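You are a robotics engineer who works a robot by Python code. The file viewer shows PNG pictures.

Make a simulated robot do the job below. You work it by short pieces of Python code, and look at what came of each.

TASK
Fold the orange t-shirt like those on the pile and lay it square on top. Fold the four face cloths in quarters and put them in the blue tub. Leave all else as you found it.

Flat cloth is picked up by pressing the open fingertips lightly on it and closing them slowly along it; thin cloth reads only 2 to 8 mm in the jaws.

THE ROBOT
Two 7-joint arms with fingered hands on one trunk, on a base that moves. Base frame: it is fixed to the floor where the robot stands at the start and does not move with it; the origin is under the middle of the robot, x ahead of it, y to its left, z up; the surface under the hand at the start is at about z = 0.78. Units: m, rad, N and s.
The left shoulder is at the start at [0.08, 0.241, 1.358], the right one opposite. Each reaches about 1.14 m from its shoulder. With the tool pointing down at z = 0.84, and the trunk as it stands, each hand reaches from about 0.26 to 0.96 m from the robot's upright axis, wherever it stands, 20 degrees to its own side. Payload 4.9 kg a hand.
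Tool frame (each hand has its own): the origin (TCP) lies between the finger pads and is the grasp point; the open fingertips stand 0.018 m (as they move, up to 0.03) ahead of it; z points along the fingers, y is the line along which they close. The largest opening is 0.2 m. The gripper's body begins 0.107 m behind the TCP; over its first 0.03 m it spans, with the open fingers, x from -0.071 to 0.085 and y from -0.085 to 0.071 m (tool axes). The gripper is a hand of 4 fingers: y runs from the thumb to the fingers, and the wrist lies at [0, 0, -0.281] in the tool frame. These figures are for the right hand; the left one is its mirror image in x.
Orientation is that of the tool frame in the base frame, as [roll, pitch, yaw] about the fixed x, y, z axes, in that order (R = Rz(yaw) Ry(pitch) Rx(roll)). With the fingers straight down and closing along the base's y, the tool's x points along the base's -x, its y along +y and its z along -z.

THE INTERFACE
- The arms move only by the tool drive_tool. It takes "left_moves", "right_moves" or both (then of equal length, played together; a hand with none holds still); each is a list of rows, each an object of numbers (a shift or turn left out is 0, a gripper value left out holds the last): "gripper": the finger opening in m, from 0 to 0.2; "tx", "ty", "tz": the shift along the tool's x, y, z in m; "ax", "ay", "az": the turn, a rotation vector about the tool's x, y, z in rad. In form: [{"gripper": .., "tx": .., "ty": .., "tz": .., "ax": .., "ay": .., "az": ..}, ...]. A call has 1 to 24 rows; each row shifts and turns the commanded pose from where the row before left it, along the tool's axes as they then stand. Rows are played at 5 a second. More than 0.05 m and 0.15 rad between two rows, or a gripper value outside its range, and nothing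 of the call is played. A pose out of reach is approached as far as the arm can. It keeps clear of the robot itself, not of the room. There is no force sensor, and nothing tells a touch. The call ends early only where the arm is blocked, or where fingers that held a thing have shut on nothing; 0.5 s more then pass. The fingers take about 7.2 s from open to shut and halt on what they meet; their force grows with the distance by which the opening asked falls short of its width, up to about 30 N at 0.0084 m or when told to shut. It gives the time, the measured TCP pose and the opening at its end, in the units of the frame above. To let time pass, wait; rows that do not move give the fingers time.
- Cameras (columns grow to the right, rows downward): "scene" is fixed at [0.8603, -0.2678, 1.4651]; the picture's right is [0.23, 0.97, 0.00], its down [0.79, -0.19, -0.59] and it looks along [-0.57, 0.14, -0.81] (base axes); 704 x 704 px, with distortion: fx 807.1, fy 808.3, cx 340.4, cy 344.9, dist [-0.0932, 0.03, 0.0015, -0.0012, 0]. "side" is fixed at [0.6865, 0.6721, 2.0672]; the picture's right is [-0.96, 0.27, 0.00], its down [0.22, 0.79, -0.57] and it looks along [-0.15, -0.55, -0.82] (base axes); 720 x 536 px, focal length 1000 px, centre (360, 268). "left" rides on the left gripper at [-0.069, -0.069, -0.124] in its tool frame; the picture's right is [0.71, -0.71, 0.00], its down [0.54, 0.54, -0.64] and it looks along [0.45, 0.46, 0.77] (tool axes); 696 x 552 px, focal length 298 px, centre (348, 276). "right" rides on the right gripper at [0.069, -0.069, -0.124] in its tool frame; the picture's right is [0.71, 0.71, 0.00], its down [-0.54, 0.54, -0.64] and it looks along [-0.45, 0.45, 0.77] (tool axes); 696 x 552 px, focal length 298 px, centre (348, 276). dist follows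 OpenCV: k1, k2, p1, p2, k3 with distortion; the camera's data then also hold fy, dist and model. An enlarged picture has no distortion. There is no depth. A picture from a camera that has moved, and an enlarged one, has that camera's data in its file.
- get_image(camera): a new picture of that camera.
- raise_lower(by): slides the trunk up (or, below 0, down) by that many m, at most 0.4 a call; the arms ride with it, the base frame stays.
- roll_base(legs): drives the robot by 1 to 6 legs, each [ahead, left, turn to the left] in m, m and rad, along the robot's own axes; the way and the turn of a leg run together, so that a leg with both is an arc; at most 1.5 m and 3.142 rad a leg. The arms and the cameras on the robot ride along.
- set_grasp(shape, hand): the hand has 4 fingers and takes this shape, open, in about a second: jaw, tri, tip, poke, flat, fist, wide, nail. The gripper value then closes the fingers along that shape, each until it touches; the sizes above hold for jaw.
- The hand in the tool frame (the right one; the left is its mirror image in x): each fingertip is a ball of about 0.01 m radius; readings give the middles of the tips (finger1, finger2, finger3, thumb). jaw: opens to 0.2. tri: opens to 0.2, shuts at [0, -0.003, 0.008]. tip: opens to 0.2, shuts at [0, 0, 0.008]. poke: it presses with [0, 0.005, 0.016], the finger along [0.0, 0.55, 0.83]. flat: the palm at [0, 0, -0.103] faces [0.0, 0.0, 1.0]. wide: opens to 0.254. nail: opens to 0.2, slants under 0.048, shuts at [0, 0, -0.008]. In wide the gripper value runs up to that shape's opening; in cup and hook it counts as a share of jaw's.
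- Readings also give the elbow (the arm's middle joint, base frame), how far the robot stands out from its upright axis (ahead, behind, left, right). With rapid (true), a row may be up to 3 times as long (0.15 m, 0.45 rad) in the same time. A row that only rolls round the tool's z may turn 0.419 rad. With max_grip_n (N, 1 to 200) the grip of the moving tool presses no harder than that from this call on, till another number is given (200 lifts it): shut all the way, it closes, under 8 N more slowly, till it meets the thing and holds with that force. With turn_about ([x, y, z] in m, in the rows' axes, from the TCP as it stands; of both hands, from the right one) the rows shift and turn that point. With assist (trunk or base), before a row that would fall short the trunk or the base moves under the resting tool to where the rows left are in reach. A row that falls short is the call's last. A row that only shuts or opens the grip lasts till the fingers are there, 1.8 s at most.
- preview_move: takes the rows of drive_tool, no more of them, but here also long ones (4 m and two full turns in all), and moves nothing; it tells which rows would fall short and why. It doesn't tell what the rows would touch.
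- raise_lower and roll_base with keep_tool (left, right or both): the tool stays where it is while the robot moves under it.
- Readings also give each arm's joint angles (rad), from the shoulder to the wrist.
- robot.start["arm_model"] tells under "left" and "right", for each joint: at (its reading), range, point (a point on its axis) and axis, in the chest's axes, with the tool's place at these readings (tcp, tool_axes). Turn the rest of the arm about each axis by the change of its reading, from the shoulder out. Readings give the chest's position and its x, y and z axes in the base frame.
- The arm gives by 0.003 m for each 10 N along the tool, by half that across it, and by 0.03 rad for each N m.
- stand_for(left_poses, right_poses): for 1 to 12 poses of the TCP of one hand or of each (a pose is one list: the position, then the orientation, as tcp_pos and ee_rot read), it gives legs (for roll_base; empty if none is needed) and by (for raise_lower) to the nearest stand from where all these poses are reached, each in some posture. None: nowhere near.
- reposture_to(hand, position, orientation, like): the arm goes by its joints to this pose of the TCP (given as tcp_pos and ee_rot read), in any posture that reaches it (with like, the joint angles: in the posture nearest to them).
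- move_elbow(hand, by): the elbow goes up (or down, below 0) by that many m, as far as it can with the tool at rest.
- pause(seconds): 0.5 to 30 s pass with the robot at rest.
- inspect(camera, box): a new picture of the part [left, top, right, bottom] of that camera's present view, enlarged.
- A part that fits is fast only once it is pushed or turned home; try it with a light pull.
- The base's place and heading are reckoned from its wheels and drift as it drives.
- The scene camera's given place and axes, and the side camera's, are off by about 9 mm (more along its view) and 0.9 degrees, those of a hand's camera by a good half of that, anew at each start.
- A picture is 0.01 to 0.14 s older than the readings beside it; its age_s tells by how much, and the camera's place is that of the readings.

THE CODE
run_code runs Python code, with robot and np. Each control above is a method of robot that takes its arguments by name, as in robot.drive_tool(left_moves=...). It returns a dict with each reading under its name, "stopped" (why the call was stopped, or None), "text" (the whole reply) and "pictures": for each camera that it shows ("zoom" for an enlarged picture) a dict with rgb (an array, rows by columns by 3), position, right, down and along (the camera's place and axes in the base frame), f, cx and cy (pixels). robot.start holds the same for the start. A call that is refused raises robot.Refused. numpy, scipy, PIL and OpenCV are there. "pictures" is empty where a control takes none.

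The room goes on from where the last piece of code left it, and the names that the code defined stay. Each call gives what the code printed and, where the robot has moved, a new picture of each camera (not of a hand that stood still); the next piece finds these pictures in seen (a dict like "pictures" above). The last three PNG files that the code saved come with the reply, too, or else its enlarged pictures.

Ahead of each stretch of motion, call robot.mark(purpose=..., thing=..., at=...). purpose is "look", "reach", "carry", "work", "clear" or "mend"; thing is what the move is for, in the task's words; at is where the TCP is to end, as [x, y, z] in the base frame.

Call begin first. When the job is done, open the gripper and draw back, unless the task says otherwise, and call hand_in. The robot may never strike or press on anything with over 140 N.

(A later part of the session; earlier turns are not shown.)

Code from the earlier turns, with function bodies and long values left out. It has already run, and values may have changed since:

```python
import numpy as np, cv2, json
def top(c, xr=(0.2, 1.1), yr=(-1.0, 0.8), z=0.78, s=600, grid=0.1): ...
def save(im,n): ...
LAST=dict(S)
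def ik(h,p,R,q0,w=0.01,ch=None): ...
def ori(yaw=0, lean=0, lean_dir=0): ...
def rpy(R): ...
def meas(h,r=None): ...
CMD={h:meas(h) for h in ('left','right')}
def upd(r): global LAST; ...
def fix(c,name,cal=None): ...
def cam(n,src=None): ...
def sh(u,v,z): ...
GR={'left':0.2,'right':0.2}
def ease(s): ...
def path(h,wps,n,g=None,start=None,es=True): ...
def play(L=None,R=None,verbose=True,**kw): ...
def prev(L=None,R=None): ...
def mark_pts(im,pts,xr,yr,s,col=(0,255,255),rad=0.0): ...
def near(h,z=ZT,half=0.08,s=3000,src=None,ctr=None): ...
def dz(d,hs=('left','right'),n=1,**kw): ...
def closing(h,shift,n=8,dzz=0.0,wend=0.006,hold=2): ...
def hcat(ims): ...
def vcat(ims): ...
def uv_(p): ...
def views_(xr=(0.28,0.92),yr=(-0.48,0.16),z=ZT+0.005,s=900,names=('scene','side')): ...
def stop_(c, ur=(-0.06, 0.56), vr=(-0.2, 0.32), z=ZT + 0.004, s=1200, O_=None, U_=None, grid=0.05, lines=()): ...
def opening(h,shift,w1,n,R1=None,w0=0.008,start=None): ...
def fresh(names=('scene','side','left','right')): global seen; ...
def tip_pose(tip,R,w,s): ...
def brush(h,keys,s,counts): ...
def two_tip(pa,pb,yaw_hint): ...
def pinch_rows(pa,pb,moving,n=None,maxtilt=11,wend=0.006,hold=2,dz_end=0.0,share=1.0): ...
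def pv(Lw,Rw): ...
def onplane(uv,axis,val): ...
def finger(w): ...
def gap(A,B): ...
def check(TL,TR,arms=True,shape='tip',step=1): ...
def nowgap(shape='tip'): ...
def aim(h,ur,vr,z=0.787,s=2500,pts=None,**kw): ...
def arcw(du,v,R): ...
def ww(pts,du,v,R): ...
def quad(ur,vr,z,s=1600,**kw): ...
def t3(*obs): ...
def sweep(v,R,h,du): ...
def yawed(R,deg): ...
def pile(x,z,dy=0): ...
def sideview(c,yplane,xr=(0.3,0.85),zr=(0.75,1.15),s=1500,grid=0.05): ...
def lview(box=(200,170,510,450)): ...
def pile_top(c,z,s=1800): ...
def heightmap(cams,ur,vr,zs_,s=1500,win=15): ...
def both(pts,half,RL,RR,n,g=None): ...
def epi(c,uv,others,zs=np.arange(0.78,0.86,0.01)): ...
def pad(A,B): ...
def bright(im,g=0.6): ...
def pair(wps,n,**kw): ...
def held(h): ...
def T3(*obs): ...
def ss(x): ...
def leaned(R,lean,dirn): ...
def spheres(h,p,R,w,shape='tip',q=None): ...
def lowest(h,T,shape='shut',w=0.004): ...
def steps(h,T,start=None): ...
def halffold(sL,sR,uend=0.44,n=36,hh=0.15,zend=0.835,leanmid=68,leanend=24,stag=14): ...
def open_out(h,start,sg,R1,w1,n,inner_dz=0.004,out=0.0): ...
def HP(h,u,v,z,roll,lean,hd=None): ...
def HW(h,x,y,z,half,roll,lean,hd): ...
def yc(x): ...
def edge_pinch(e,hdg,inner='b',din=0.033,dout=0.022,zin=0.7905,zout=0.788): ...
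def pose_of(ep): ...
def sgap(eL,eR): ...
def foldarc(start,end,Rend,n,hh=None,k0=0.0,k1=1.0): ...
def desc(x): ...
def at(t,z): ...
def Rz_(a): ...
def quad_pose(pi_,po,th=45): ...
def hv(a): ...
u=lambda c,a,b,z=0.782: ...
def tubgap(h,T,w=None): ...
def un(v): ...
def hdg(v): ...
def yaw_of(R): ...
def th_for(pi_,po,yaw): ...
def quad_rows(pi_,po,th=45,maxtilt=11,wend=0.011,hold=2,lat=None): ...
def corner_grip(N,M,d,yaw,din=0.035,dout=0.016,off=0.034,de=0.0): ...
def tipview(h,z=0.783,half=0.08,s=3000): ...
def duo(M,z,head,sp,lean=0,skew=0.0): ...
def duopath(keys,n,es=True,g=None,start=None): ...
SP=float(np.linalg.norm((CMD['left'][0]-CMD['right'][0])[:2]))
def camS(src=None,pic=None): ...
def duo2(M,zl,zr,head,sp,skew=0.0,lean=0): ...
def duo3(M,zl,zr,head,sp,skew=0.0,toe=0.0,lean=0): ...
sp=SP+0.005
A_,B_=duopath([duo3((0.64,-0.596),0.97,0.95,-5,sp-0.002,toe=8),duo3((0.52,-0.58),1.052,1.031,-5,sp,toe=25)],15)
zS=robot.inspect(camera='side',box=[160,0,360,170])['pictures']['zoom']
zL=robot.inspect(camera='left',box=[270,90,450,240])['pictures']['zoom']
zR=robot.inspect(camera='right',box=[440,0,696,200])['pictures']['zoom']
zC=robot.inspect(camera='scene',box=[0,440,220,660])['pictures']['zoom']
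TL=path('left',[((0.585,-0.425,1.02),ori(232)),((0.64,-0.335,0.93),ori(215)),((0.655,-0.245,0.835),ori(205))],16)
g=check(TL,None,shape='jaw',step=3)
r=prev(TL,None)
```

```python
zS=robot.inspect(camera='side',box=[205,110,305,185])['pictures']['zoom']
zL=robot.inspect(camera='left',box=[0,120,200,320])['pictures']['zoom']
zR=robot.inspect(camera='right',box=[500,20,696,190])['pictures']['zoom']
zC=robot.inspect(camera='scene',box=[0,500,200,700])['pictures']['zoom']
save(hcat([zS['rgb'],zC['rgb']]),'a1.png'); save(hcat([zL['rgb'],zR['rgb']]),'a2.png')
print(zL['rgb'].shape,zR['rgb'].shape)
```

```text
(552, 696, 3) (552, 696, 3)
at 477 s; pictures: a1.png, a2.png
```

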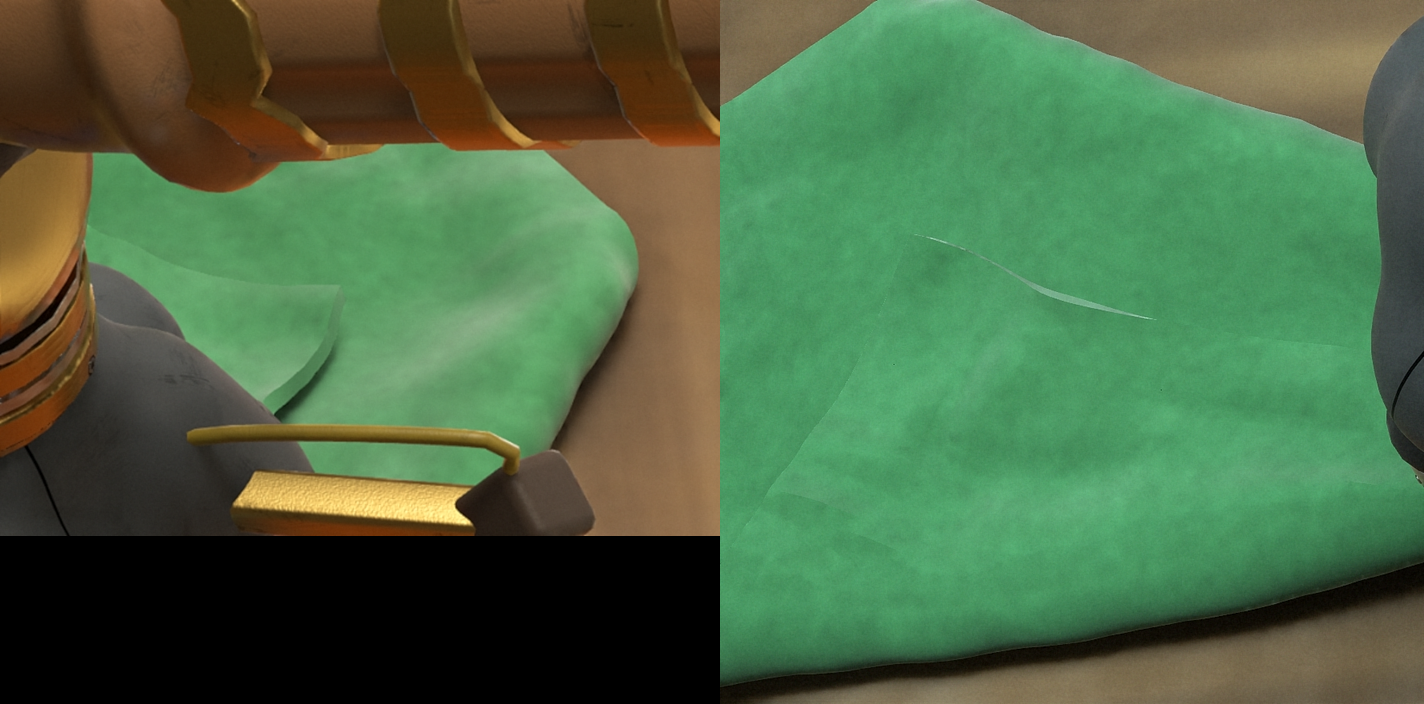

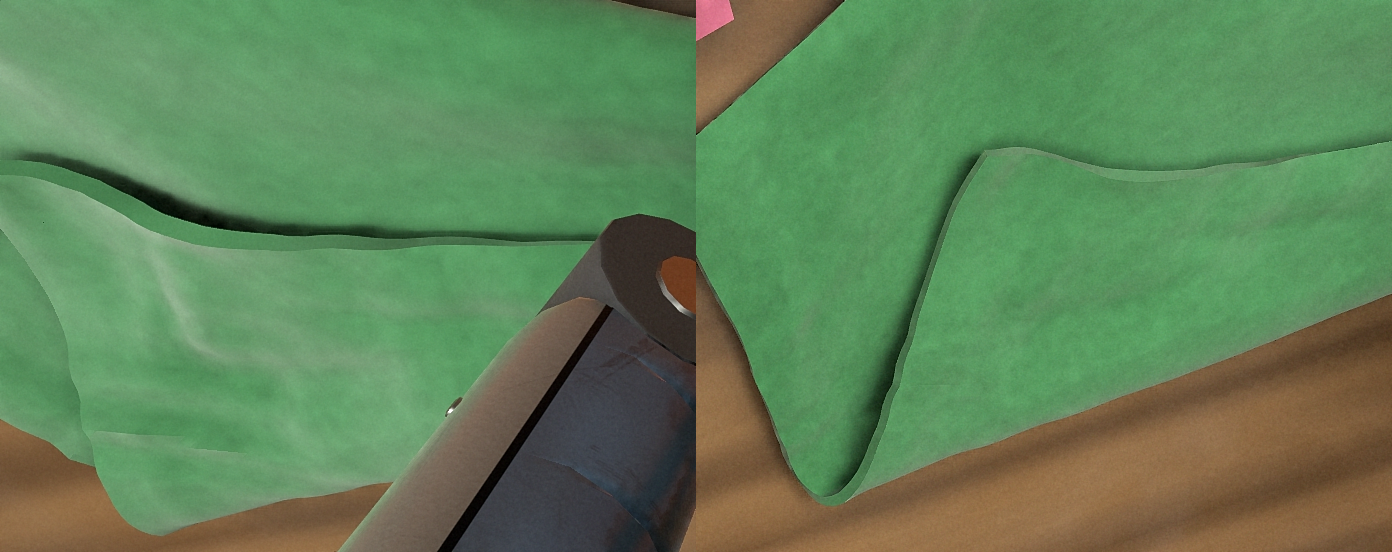

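```python
def camC(pic=None):
    c=dict(fix(pic,'scene') if pic is not None else cam('scene')); c['position']=c['position']+np.array([0.0,0.011,0]); return c
S_=camS(pic=zS); C_=camC(zC); R_=fix(zR,'right'); L_=fix(zL,'left')
c0=T3((S_,(337,287)),(R_,(291,154)),(C_,(192,235)))
T3((S_,(337,287)),(R_,(291,154)))
ims=epi(R_,[(340,152),(420,176),(520,172),(250,215),(222,300),(195,390)],[L_],zs=np.arange(0.78,0.83,0.01))
save(ims[0],'a1.png')
```

```text
[ 0.5633 -0.4313  0.7926] uv [0.5633 0.4313] [array([ 4. , -1.1]), array([ 4. , -3.6]), array([-3.1,  7. ])]
[ 0.5642 -0.432   0.7917] uv [0.5642 0.432 ] [array([0.2, 0.3]), array([0.1, 0.1])]
at 477 s; pictures: a1.png
```

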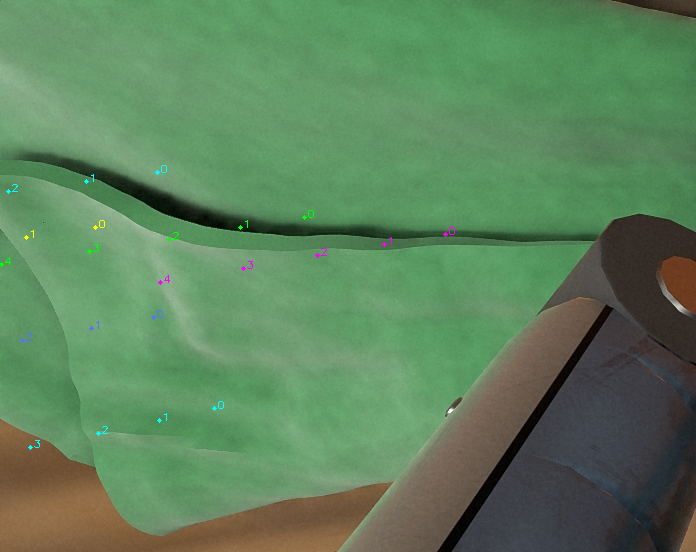

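```python
SH={'left':'jaw','right':'jaw'}
def check(TL,TR,arms=True,shape=None,step=1,shut=()):
    w={h:GR[h] for h in GR}; q={h:np.array(LAST[h+'_joint angles']) for h in GR}; out=[]
    n=len(TL or TR)
    for i in range(n):
        Sx={}
        for h,T in (('left',TL),('right',TR)):
            p,R,g=T[i] if T else (*CMD[h],None)
            if g is not None: w[h]=g
            if i%step==0 or i==n-1:
                if arms: q[h],e1,e2=ik(h,p,R,q[h])
                Sx[h]=spheres(h,p,R,max(w[h],0.004),'shut' if h in shut else SH[h],q[h] if arms else None)
        if i%step==0 or i==n-1: out.append(round(gap(Sx['left'],Sx['right'])[0]*1000))
    print('gaps mm',out,'q',{h:q[h].round(2).tolist() for h in q}); return min(out)
e=np.array([0.583,-0.403]); ep=edge_pinch(e,-45,'a',din=0.036,dout=0.02,zin=0.797,zout=0.7975)
p,R,w=pose_of(ep); print(p,yaw_of(R),w)
SH['right']='tip'; GR['right']=0.2
TR=path('right',[(p+[-0.03,-0.12,0.14],ori(-5)),(p+[0,-0.015,0.06],ori(40)),(p+[0,0,0.035],R)],30,g=w)
print(steps('right',TR)); g=check(None,TR+[(p,R,w)]+pinch_rows(*ep),step=3); r=prev(None,TR)
```

```text
[ 0.5887 -0.4087  0.8052] 44.99999999999997 0.03600223209837265
(np.float64(0.014), np.float64(0.091))
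gaps mm [256, 257, 252, 218, 184, 152, 126, 107, 58, 16, 20, 24, 28, 29, 29] q {'left': [0.93, 1.38, -1.89, 1.44, 1.42, -1.23, -0.58], 'right': [-0.18, 1.33, -1.86, 1.0, 1.53, -1.19, -1.14]}
every row is in reach
right fingertips at the last pose, as now bent (base frame): [[0.581, -0.419, 0.832], [0.58, -0.402, 0.832], [0.596, -0.399, 0.832], [0.598, -0.418, 0.833]]
at 479 s; pictures: scene, side
```

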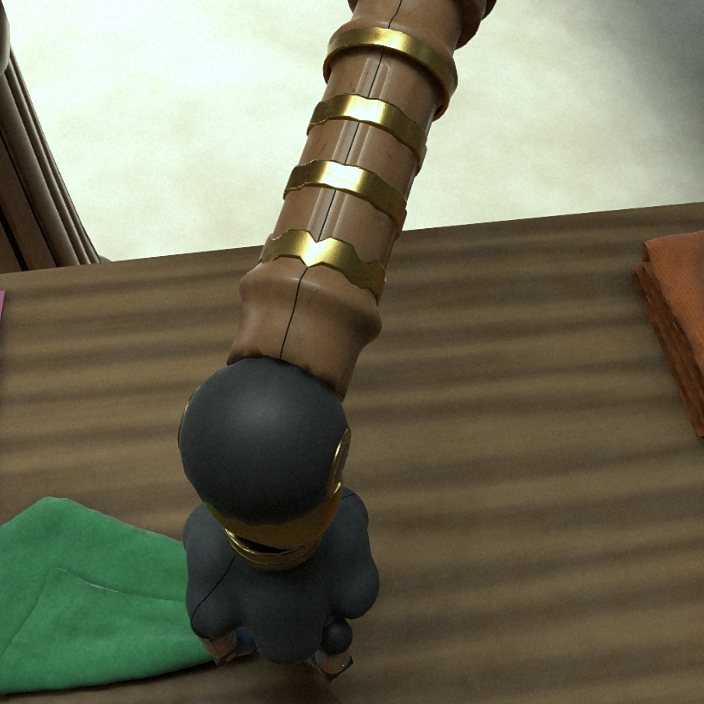

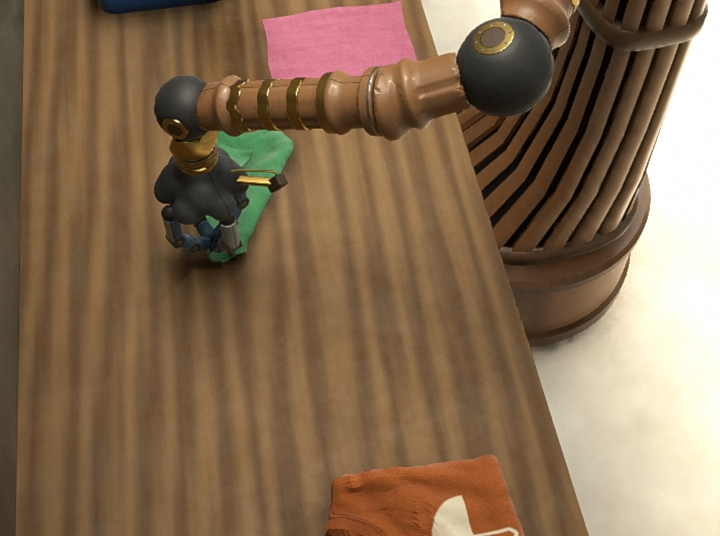

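```python
robot.mark(purpose='mend',thing='green face cloth',at=p.round(3).tolist())
upd(robot.set_grasp(shape='tip',hand='right')); GR['right']=0.2
play(None,TR); fresh()
save(tipview('right',0.792,0.09,3500),'a1.png')
save(robot.inspect(camera='right',box=[200,80,520,340])['pictures']['zoom']['rgb'],'a2.png')
```

```text
t 488.1 stopped None
left [ 0.6548 -0.2447  0.8348] err [-0.2  0.3 -0.2] rot [-0.1 -0.  -0. ] grip 0.0223 q [0.941, 1.384, -1.888, 1.445, 1.415, -1.232, -0.579]
right [ 0.5884 -0.409   0.8397] err [-0.3 -0.3 -0.5] rot [-0.1 -0.1 -0.2] grip 0.04 q [-0.169, 1.379, -1.847, 1.082, 1.527, -1.236, -1.063]
right tips [[0.1426, -0.0007, -0.0104], [-0.0003, 0.026, 0.0058], [-0.1418, 0.0002, -0.0094], [-0.0002, -0.0268, 0.007]]
at 488 s; pictures: scene, right, side, a1.png, a2.png
```

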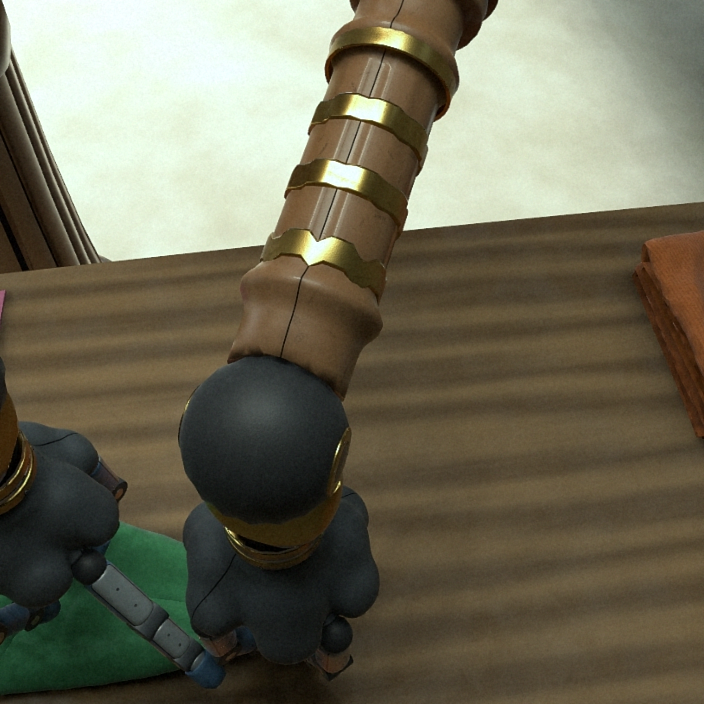

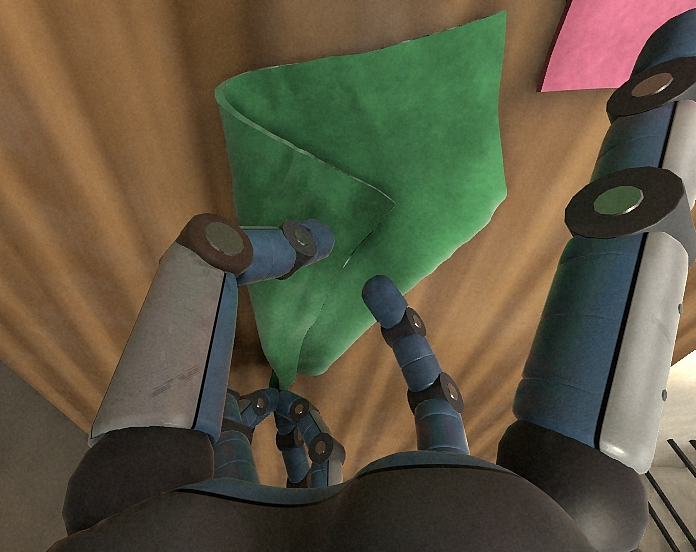

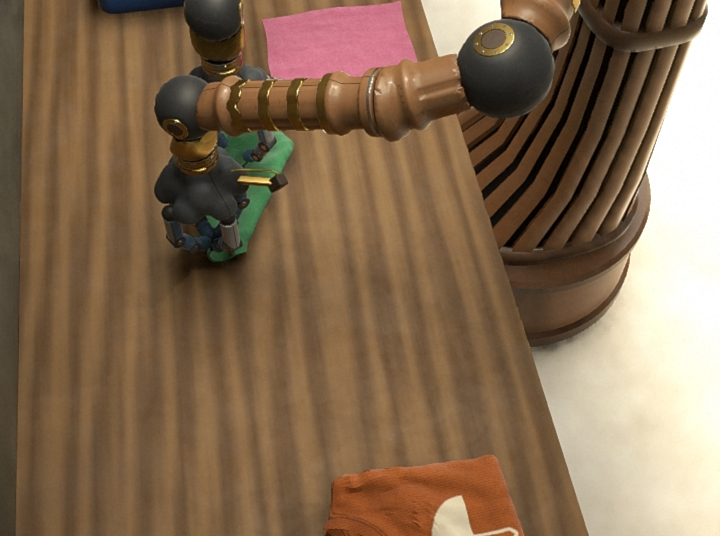

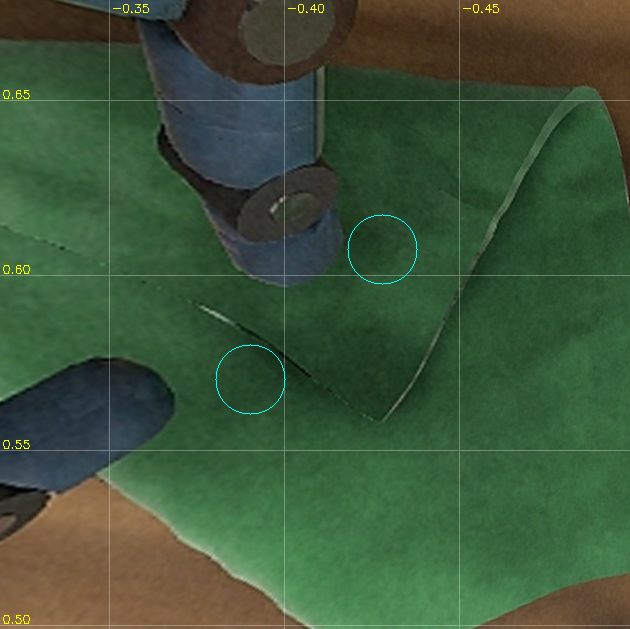

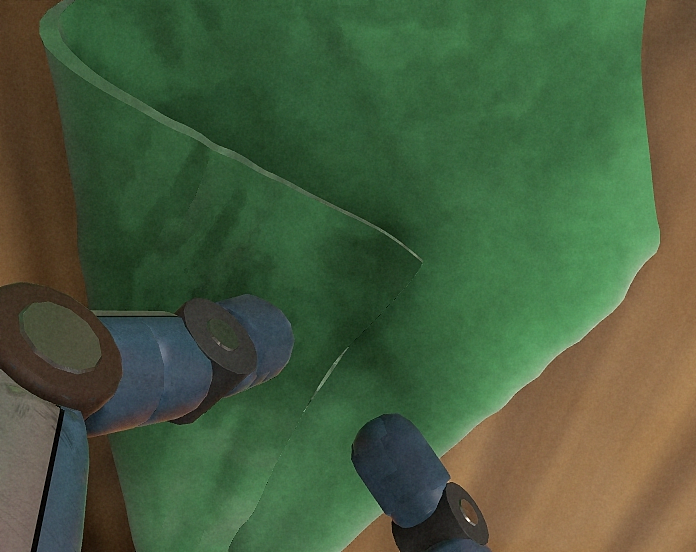

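```python
e=np.array([0.579,-0.402]); ep=edge_pinch(e,-42,'a',din=0.037,dout=0.018,zin=0.796,zout=0.797)
p,R,w=pose_of(ep)
TR=path('right',[(p+[0,0,0.01],R),(p,R)],4)+pinch_rows(*ep)
g=check(None,TR,step=3)
play(None,TR); fresh(); print(held('right'))
save(robot.inspect(camera='right',box=[220,120,500,340])['pictures']['zoom']['rgb'],'a2.png')
```

```text
gaps mm [4, 18, 21, 24, 25, 25] q {'left': [0.93, 1.39, -1.89, 1.44, 1.42, -1.24, -0.58], 'right': [-0.17, 1.32, -1.84, 1.0, 1.54, -1.19, -1.2]}
t 491.1 stopped None
left [ 0.6548 -0.2447  0.8347] err [-0.2  0.3 -0.3] rot [-0.2 -0.1 -0. ] grip 0.0223 q [0.941, 1.381, -1.892, 1.442, 1.414, -1.23, -0.581]
right [ 0.5975 -0.4178  0.8044] err [ 0.4  0.5 -0.1] rot [-0.1 -0.2  0.1] grip 0.0161 q [-0.171, 1.318, -1.841, 1.002, 1.527, -1.194, -1.196]
right tips [[0.1161, -0.0006, 0.0068], [-0.0005, 0.0069, 0.0016], [-0.1227, 0.0004, 0.0037], [0.0005, -0.0121, 0.0049]]
True
at 491 s; pictures: scene, right, side, a2.png
```

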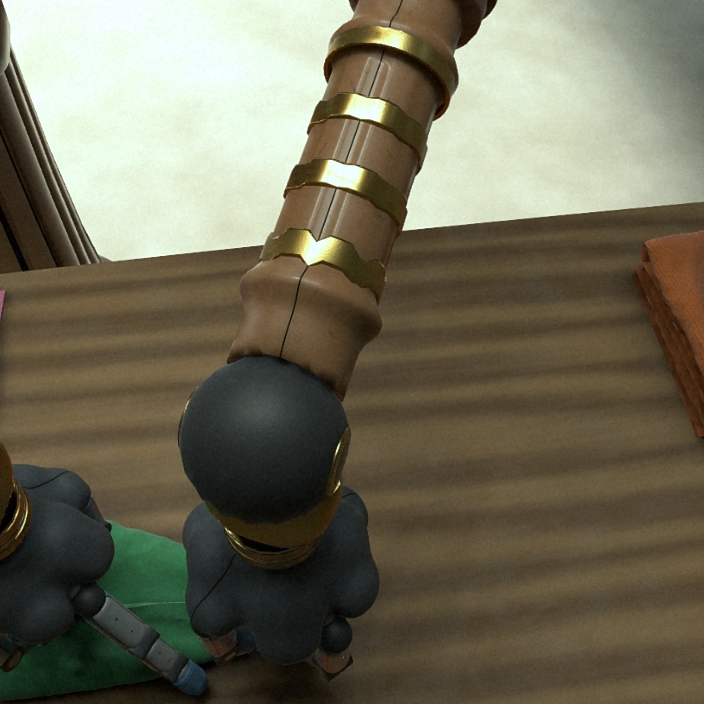

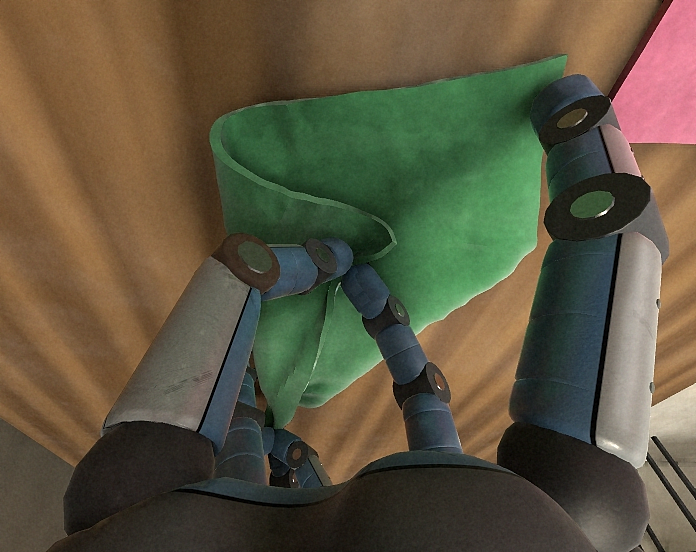

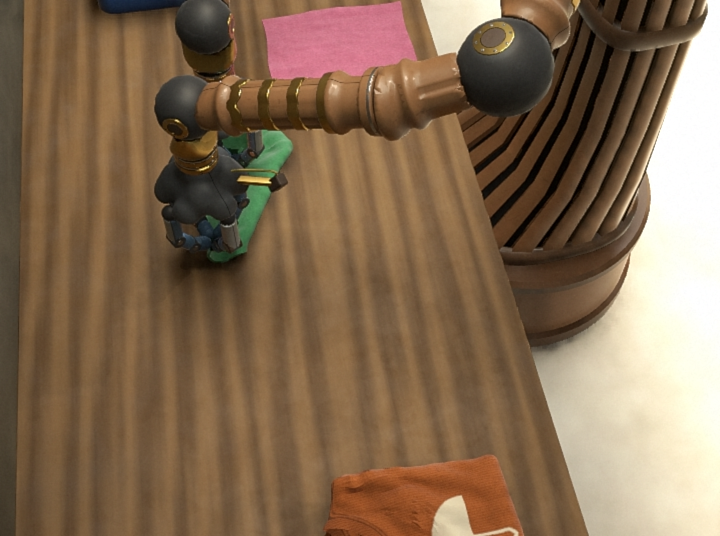

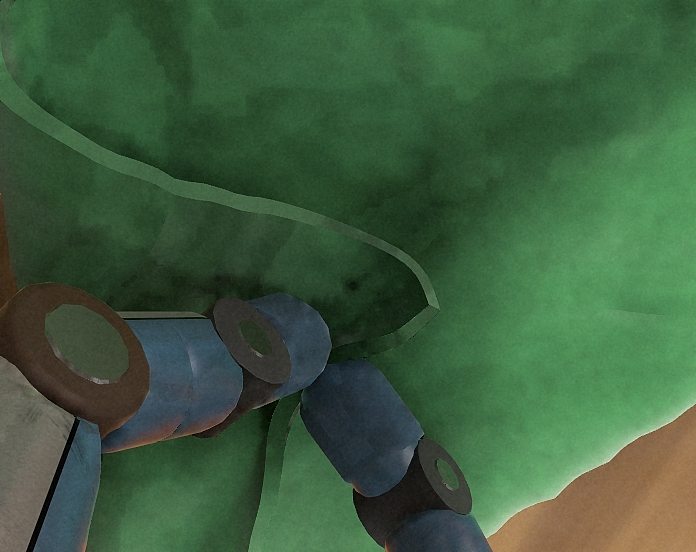

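```python
def pair(M,zl,zr,head,sp,yl,yr,skew=0.0,lean=0):
    dd=hv(head); l=hv(head+90)
    return {'left':(np.r_[np.array(M)+sp/2*l+skew/2*dd,zl],leaned(ori(yl),lean,head+180)),'right':(np.r_[np.array(M)-sp/2*l-skew/2*dd,zr],leaned(ori(yr),lean,head+180))}
keys=[pair((0.622,-0.345),0.885,0.875,-17,0.180,206,48),pair((0.635,-0.41),0.975,0.972,-12,0.179,211,52),pair((0.66,-0.49),1.05,1.05,-5,0.179,218,59)]
A_,B_=duopath(keys,18)
print(steps('left',A_),steps('right',B_)); g=check(A_,B_,step=2,shut=('right',)); r=prev(A_,B_)
if 'every row' in r['text'] and g>10:
    robot.mark(purpose='mend',thing='green face cloth',at=A_[-1][0].round(3).tolist())
    play(A_,B_); fresh()
    save(robot.inspect(camera='side',box=[70,10,310,220])['pictures']['zoom']['rgb'],'a2.png')
```

```text
(np.float64(0.02), np.float64(0.021)) (np.float64(0.023), np.float64(0.022))
gaps mm [38, 34, 30, 27, 26, 27, 26, 27, 27, 28] q {'left': [0.77, 1.62, -1.68, 1.62, 1.61, -1.46, -0.06], 'right': [0.23, 1.64, -1.72, 1.42, 1.66, -1.44, -1.41]}
every row is in reach
left fingertips at the last pose, as now bent (base frame): [[0.659, -0.405, 1.049], [0.674, -0.407, 1.049], [0.679, -0.394, 1.046], [0.659, -0.389, 1.045]]
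right fingertips at the last pose, as now bent (base frame): [[0.592, -0.678, 1.044], [0.646, -0.575, 1.048], [0.715, -0.474, 1.046], [0.662, -0.585, 1.045]]
t 495.3 stopped None
left [ 0.6678 -0.4006  1.05  ] err [-0.   0.2  0. ] rot [ 0.1  0.1 -0.1] grip 0.0223 q [0.775, 1.609, -1.665, 1.627, 1.602, -1.477, -0.068]
right [ 0.652  -0.5795  1.0498] err [-0.2 -0.3 -0.2] rot [-0.1  0.  -0.1] grip 0.0155 q [0.222, 1.649, -1.726, 1.426, 1.672, -1.429, -1.403]
left tips [[-0.0089, -0.0023, 0.0013], [0.001, 0.0081, 0.0024], [0.0134, 0.0009, 0.0035], [0.0004, -0.0136, 0.0044]]
right tips [[0.1152, -0.0008, 0.0061], [-0.0005, 0.0069, 0.0016], [-0.122, 0.0001, 0.0037], [-0.0003, -0.0111, 0.0048]]
at 496 s; pictures: scene, right, left, side, a2.png
```

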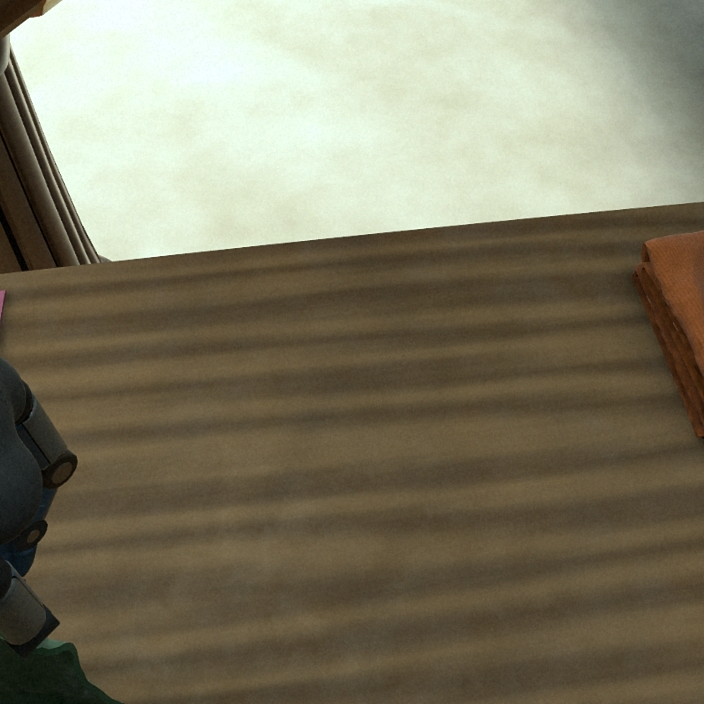

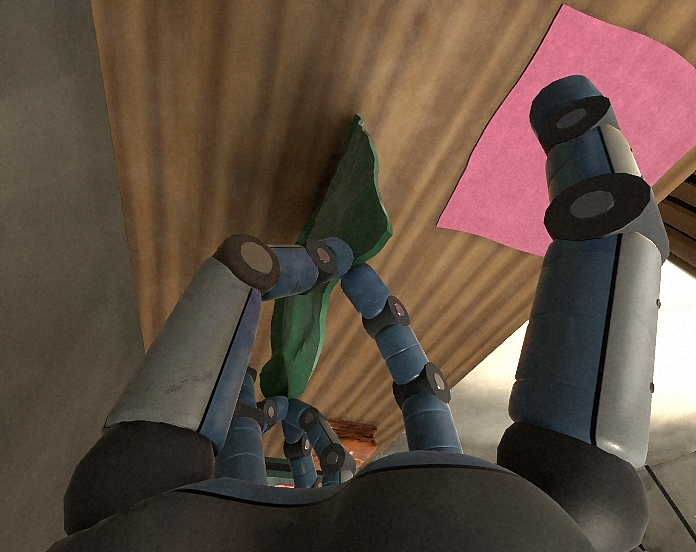

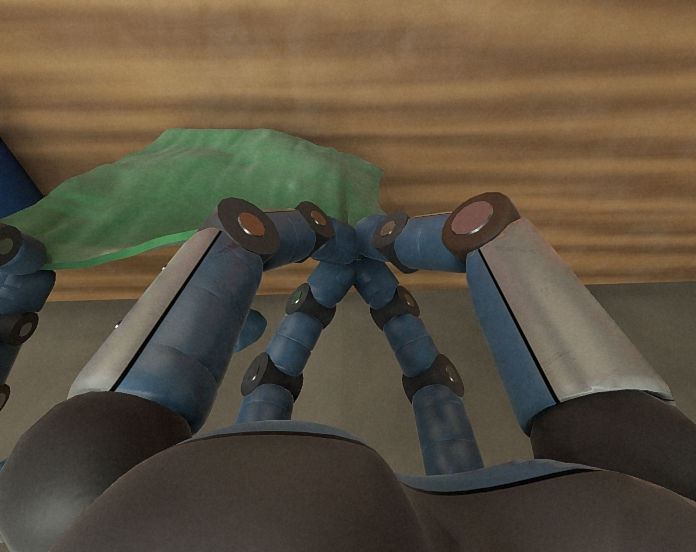

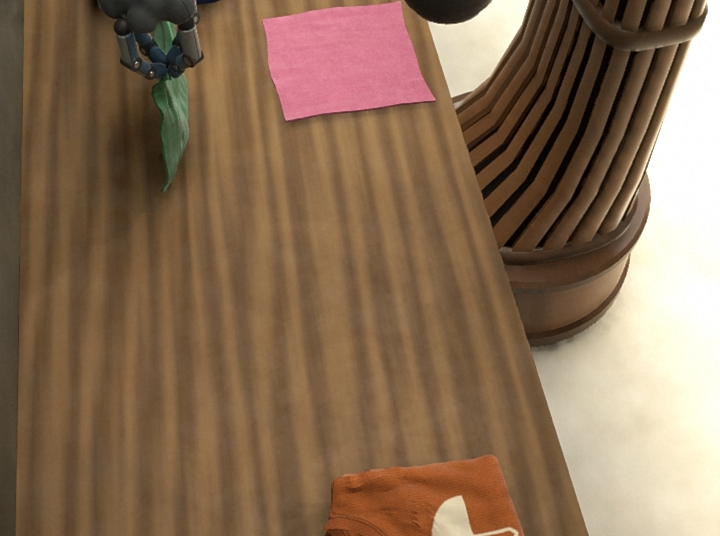

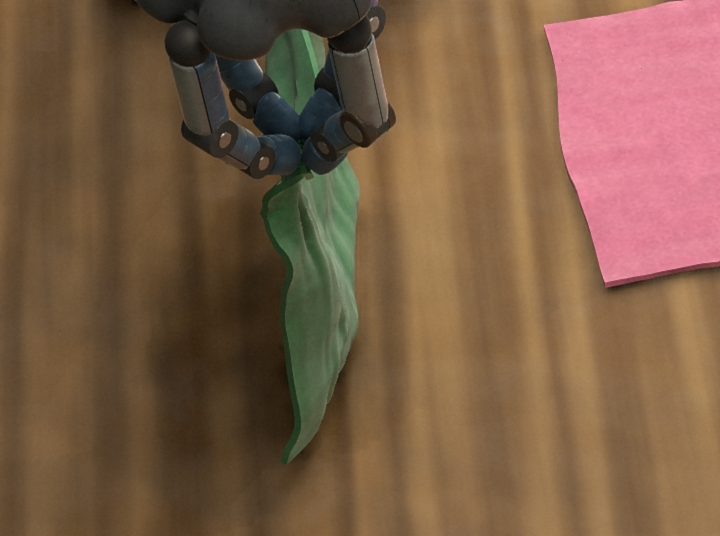

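```python
cL=cam('left'); cR=cam('right'); cS=camS()
a=T3((cS,(163.5,191)),(cL,(384,172)))
b=T3((cR,(358,116)),(cL,(166,128)))
print(np.linalg.norm(a-b))
zS=robot.inspect(camera='side',box=[130,40,230,120])['pictures']['zoom']; save(zS['rgb'],'a1.png')
save(robot.inspect(camera='right',box=[220,330,360,460])['pictures']['zoom']['rgb'],'a2.png')
```

```text
[ 0.7178 -0.3657  0.8133] uv [0.7178 0.3657] [array([0.6, 0.2]), array([-0.2,  0.8])]
[ 0.6412 -0.608   0.8063] uv [0.6412 0.608 ] [array([ 3.7, -0.2]), array([2.8, 3.5])]
0.25415284426154594
at 497 s; pictures: a1.png, a2.png
```

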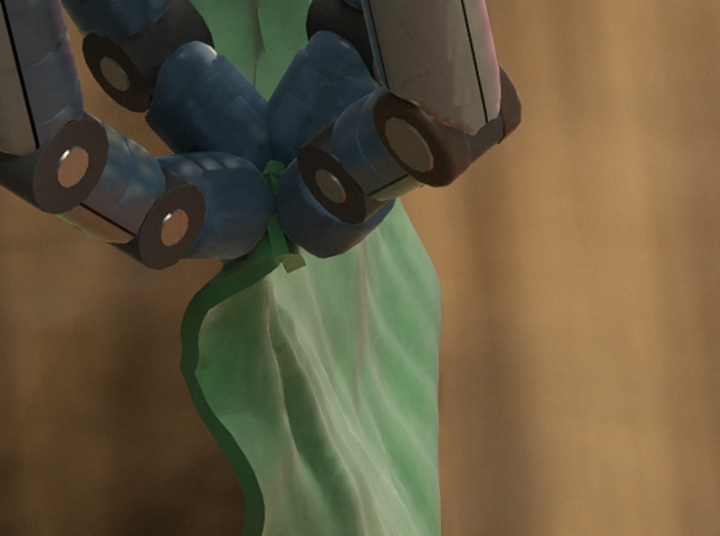

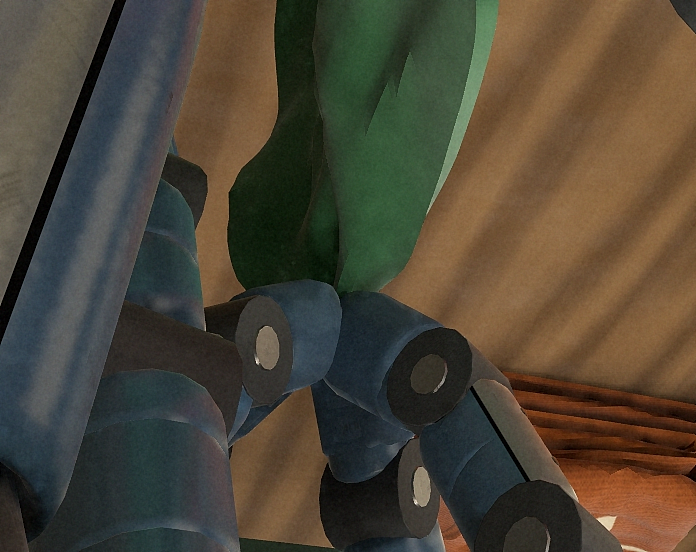

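```python
A_,B_=duopath([pair((0.725,-0.495),1.042,1.042,-5,0.179,218,59)],5)
st={'left':A_[-1][:2],'right':B_[-1][:2]}
A2,B2=duopath([pair((0.655,-0.489),1.011,1.011,-5,0.179,218,59),pair((0.60,-0.484),0.965,0.965,-5,0.179,218,59),pair((0.535,-0.478),0.897,0.897,-5,0.179,218,59)],13,start=st)
A_+=A2; B_+=B2
print(steps('left',A_),steps('right',B_)); g=check(A_,B_,step=3,shut=('right',)); r=prev(A_,B_)
if 'every row' in r['text'] and g>10:
    robot.mark(purpose='work',thing='green face cloth',at=A_[-1][0].round(3).tolist())
    play(A_,B_); fresh()
    save(robot.inspect(camera='side',box=[110,30,350,220])['pictures']['zoom']['rgb'],'a2.png')
    save(hcat([top(c_,(0.45,0.80),(-0.68,-0.28),0.783,1250,0.05) for c_ in (camS(),cam('right'),camC())]),'a1.png')
```

```text
(np.float64(0.025), np.float64(0.0)) (np.float64(0.025), np.float64(0.0))
gaps mm [28, 28, 28, 28, 28, 28, 28] q {'left': [0.94, 1.45, -1.89, 1.93, 1.34, -1.32, 0.13], 'right': [0.25, 1.49, -1.89, 1.71, 1.44, -1.26, -1.1]}
every row is in reach
left fingertips at the last pose, as now bent (base frame): [[0.535, -0.393, 0.896], [0.549, -0.395, 0.896], [0.554, -0.382, 0.893], [0.535, -0.378, 0.892]]
right fingertips at the last pose, as now bent (base frame): [[0.468, -0.665, 0.891], [0.521, -0.563, 0.895], [0.59, -0.462, 0.893], [0.536, -0.572, 0.892]]
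t 501.6 stopped None
left [ 0.5429 -0.3883  0.8974] err [0.1 0.5 0.4] rot [ 0.   0.1 -0.2] grip 0.0223 q [0.946, 1.463, -1.897, 1.937, 1.346, -1.309, 0.122]
right [ 0.5272 -0.5667  0.8971] err [0.  0.5 0.1] rot [-0.2  0.1 -0.1] grip 0.0155 q [0.236, 1.508, -1.908, 1.707, 1.457, -1.25, -1.093]
left tips [[-0.0089, -0.0023, 0.0013], [0.001, 0.0081, 0.0024], [0.0134, 0.0009, 0.0035], [0.0004, -0.0136, 0.0044]]
right tips [[0.1152, -0.0008, 0.0061], [-0.0005, 0.0069, 0.0016], [-0.122, 0.0001, 0.0037], [-0.0003, -0.0111, 0.0048]]
at 502 s; pictures: scene, right, left, side, a2.png, a1.png
```

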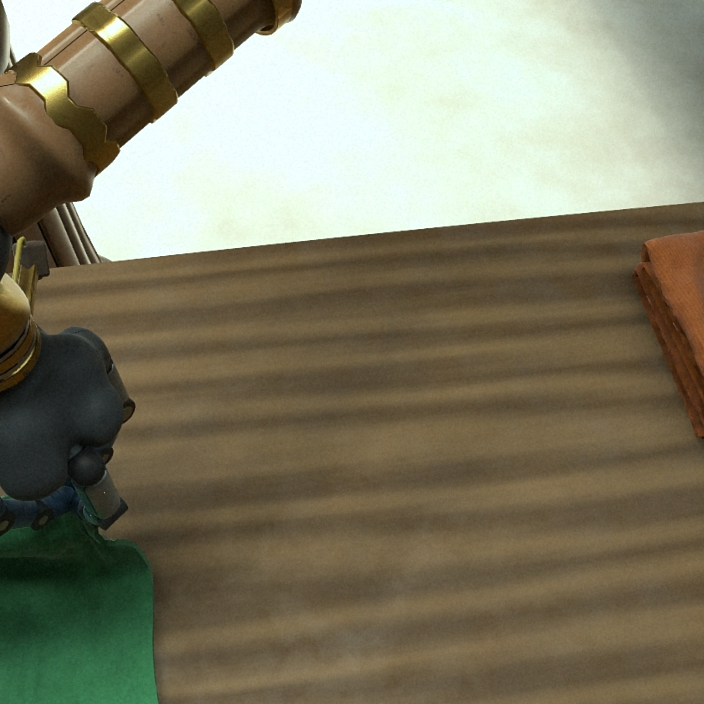

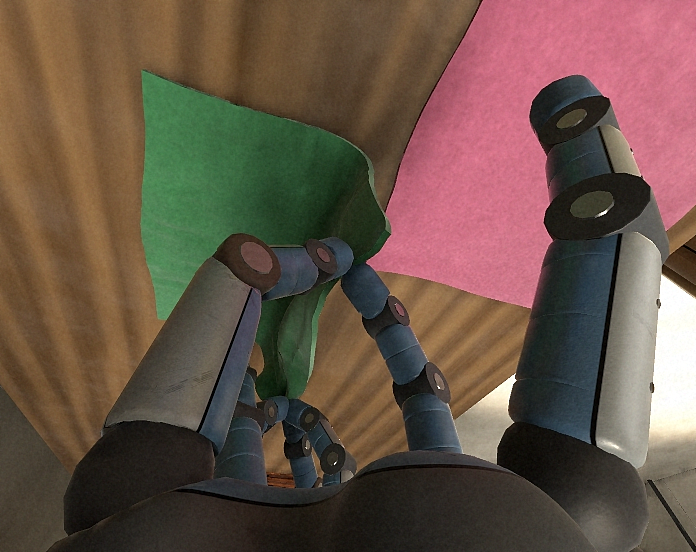

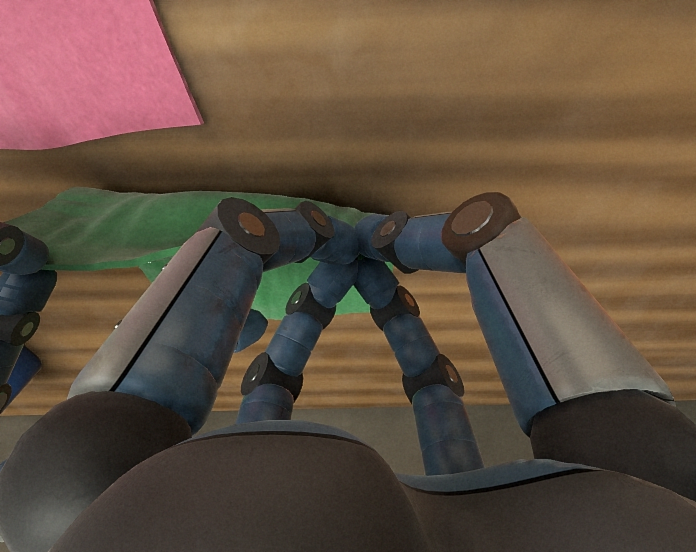

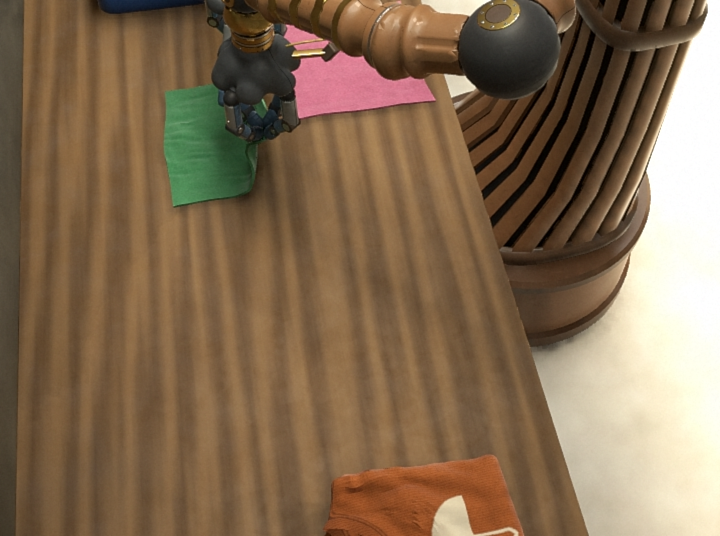

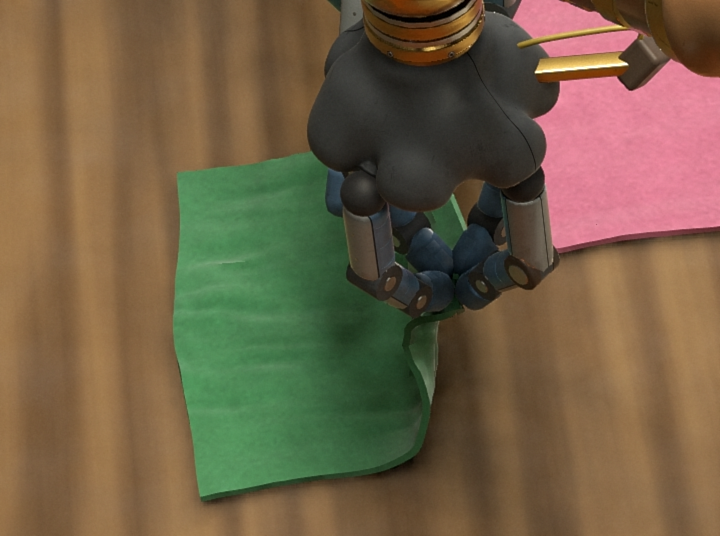

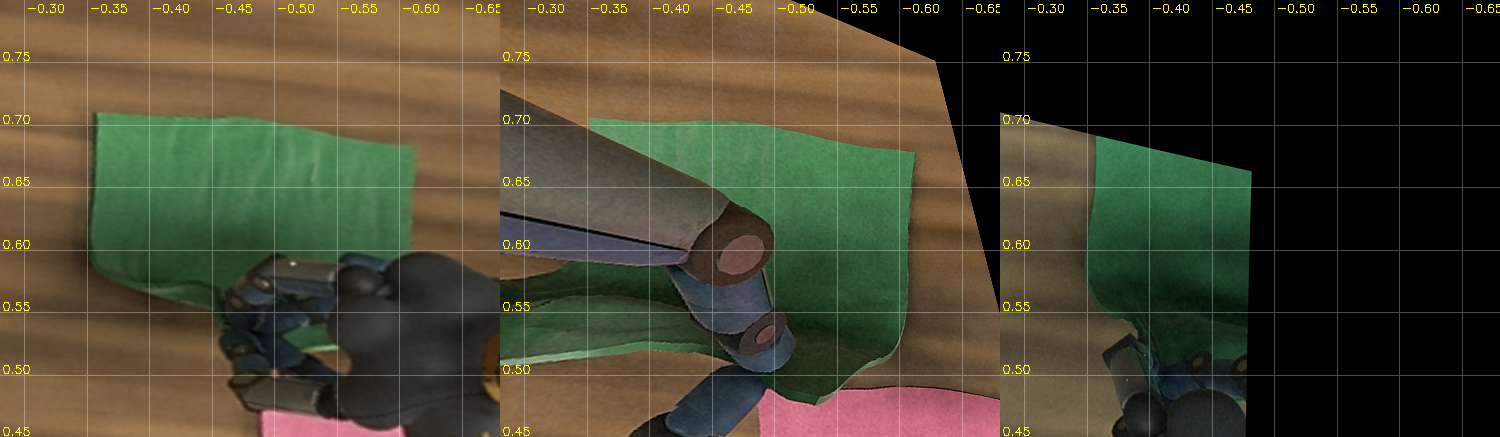

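```python
RLe=leaned(ori(218),20,175); RRe=leaned(ori(59),15,149)
TL=path('left',[((0.575,-0.391,0.885),leaned(ori(218),8,175)),((0.612,-0.394,0.858),leaned(ori(218),16,175)),((0.632,-0.396,0.826),RLe)],9)
TR=path('right',[((0.565,-0.569,0.888),leaned(ori(59),6,149)),((0.607,-0.572,0.86),leaned(ori(59),12,149)),((0.632,-0.574,0.826),RRe)],9)
print([round(float(np.linalg.norm(a[0]-b[0])),4) for a,b in zip(TL,TR)],lowest('right',TR)[-1],lowest('left',TL,'jaw',0.011)[-1])
g=check(TL,TR,step=2,shut=('right',)); r=prev(TL,TR)
if 'every row' in r['text'] and g>10:
    robot.mark(purpose='work',thing='green face cloth',at=TL[-1][0].round(3).tolist())
    play(TL,TR); fresh()
    save(robot.inspect(camera='side',box=[120,50,320,220])['pictures']['zoom']['rgb'],'a2.png')
    save(hcat([top(c_,(0.48,0.78),(-0.68,-0.28),0.786,1250,0.05) for c_ in (camS(),cam('right'),cam('left'))]),'a1.png')
```

```text
[0.1788, 0.1786, 0.1785, 0.1785, 0.1784, 0.1782, 0.1781, 0.178, 0.178] 0.805 0.804
gaps mm [28, 29, 28, 25, 23] q {'left': [0.58, 1.33, -1.86, 1.18, 1.63, -1.52, -0.29], 'right': [0.17, 1.31, -1.8, 1.11, 1.7, -1.27, -1.69]}
every row is in reach
left fingertips at the last pose, as now bent (base frame): [[0.624, -0.4, 0.828], [0.638, -0.402, 0.823], [0.641, -0.389, 0.819], [0.623, -0.385, 0.825]]
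right fingertips at the last pose, as now bent (base frame): [[0.571, -0.671, 0.82], [0.626, -0.57, 0.826], [0.694, -0.468, 0.822], [0.64, -0.578, 0.818]]
t 503.9 stopped None
left [ 0.6322 -0.3959  0.8267] err [0.2 0.1 0.7] rot [-0.3  0.1  0.1] grip 0.0223 q [0.585, 1.333, -1.859, 1.19, 1.634, -1.515, -0.29]
right [ 0.6312 -0.574   0.8262] err [-0.8  0.   0.2] rot [-0.1 -0.2  0.2] grip 0.0155 q [0.169, 1.311, -1.799, 1.119, 1.696, -1.272, -1.679]
left tips [[-0.0089, -0.0023, 0.0013], [0.001, 0.0081, 0.0024], [0.0134, 0.0009, 0.0035], [0.0004, -0.0136, 0.0044]]
right tips [[0.1152, -0.0008, 0.0061], [-0.0005, 0.0069, 0.0016], [-0.122, 0.0001, 0.0037], [-0.0003, -0.0111, 0.0048]]
at 504 s; pictures: scene, right, left, side, a2.png, a1.png
```

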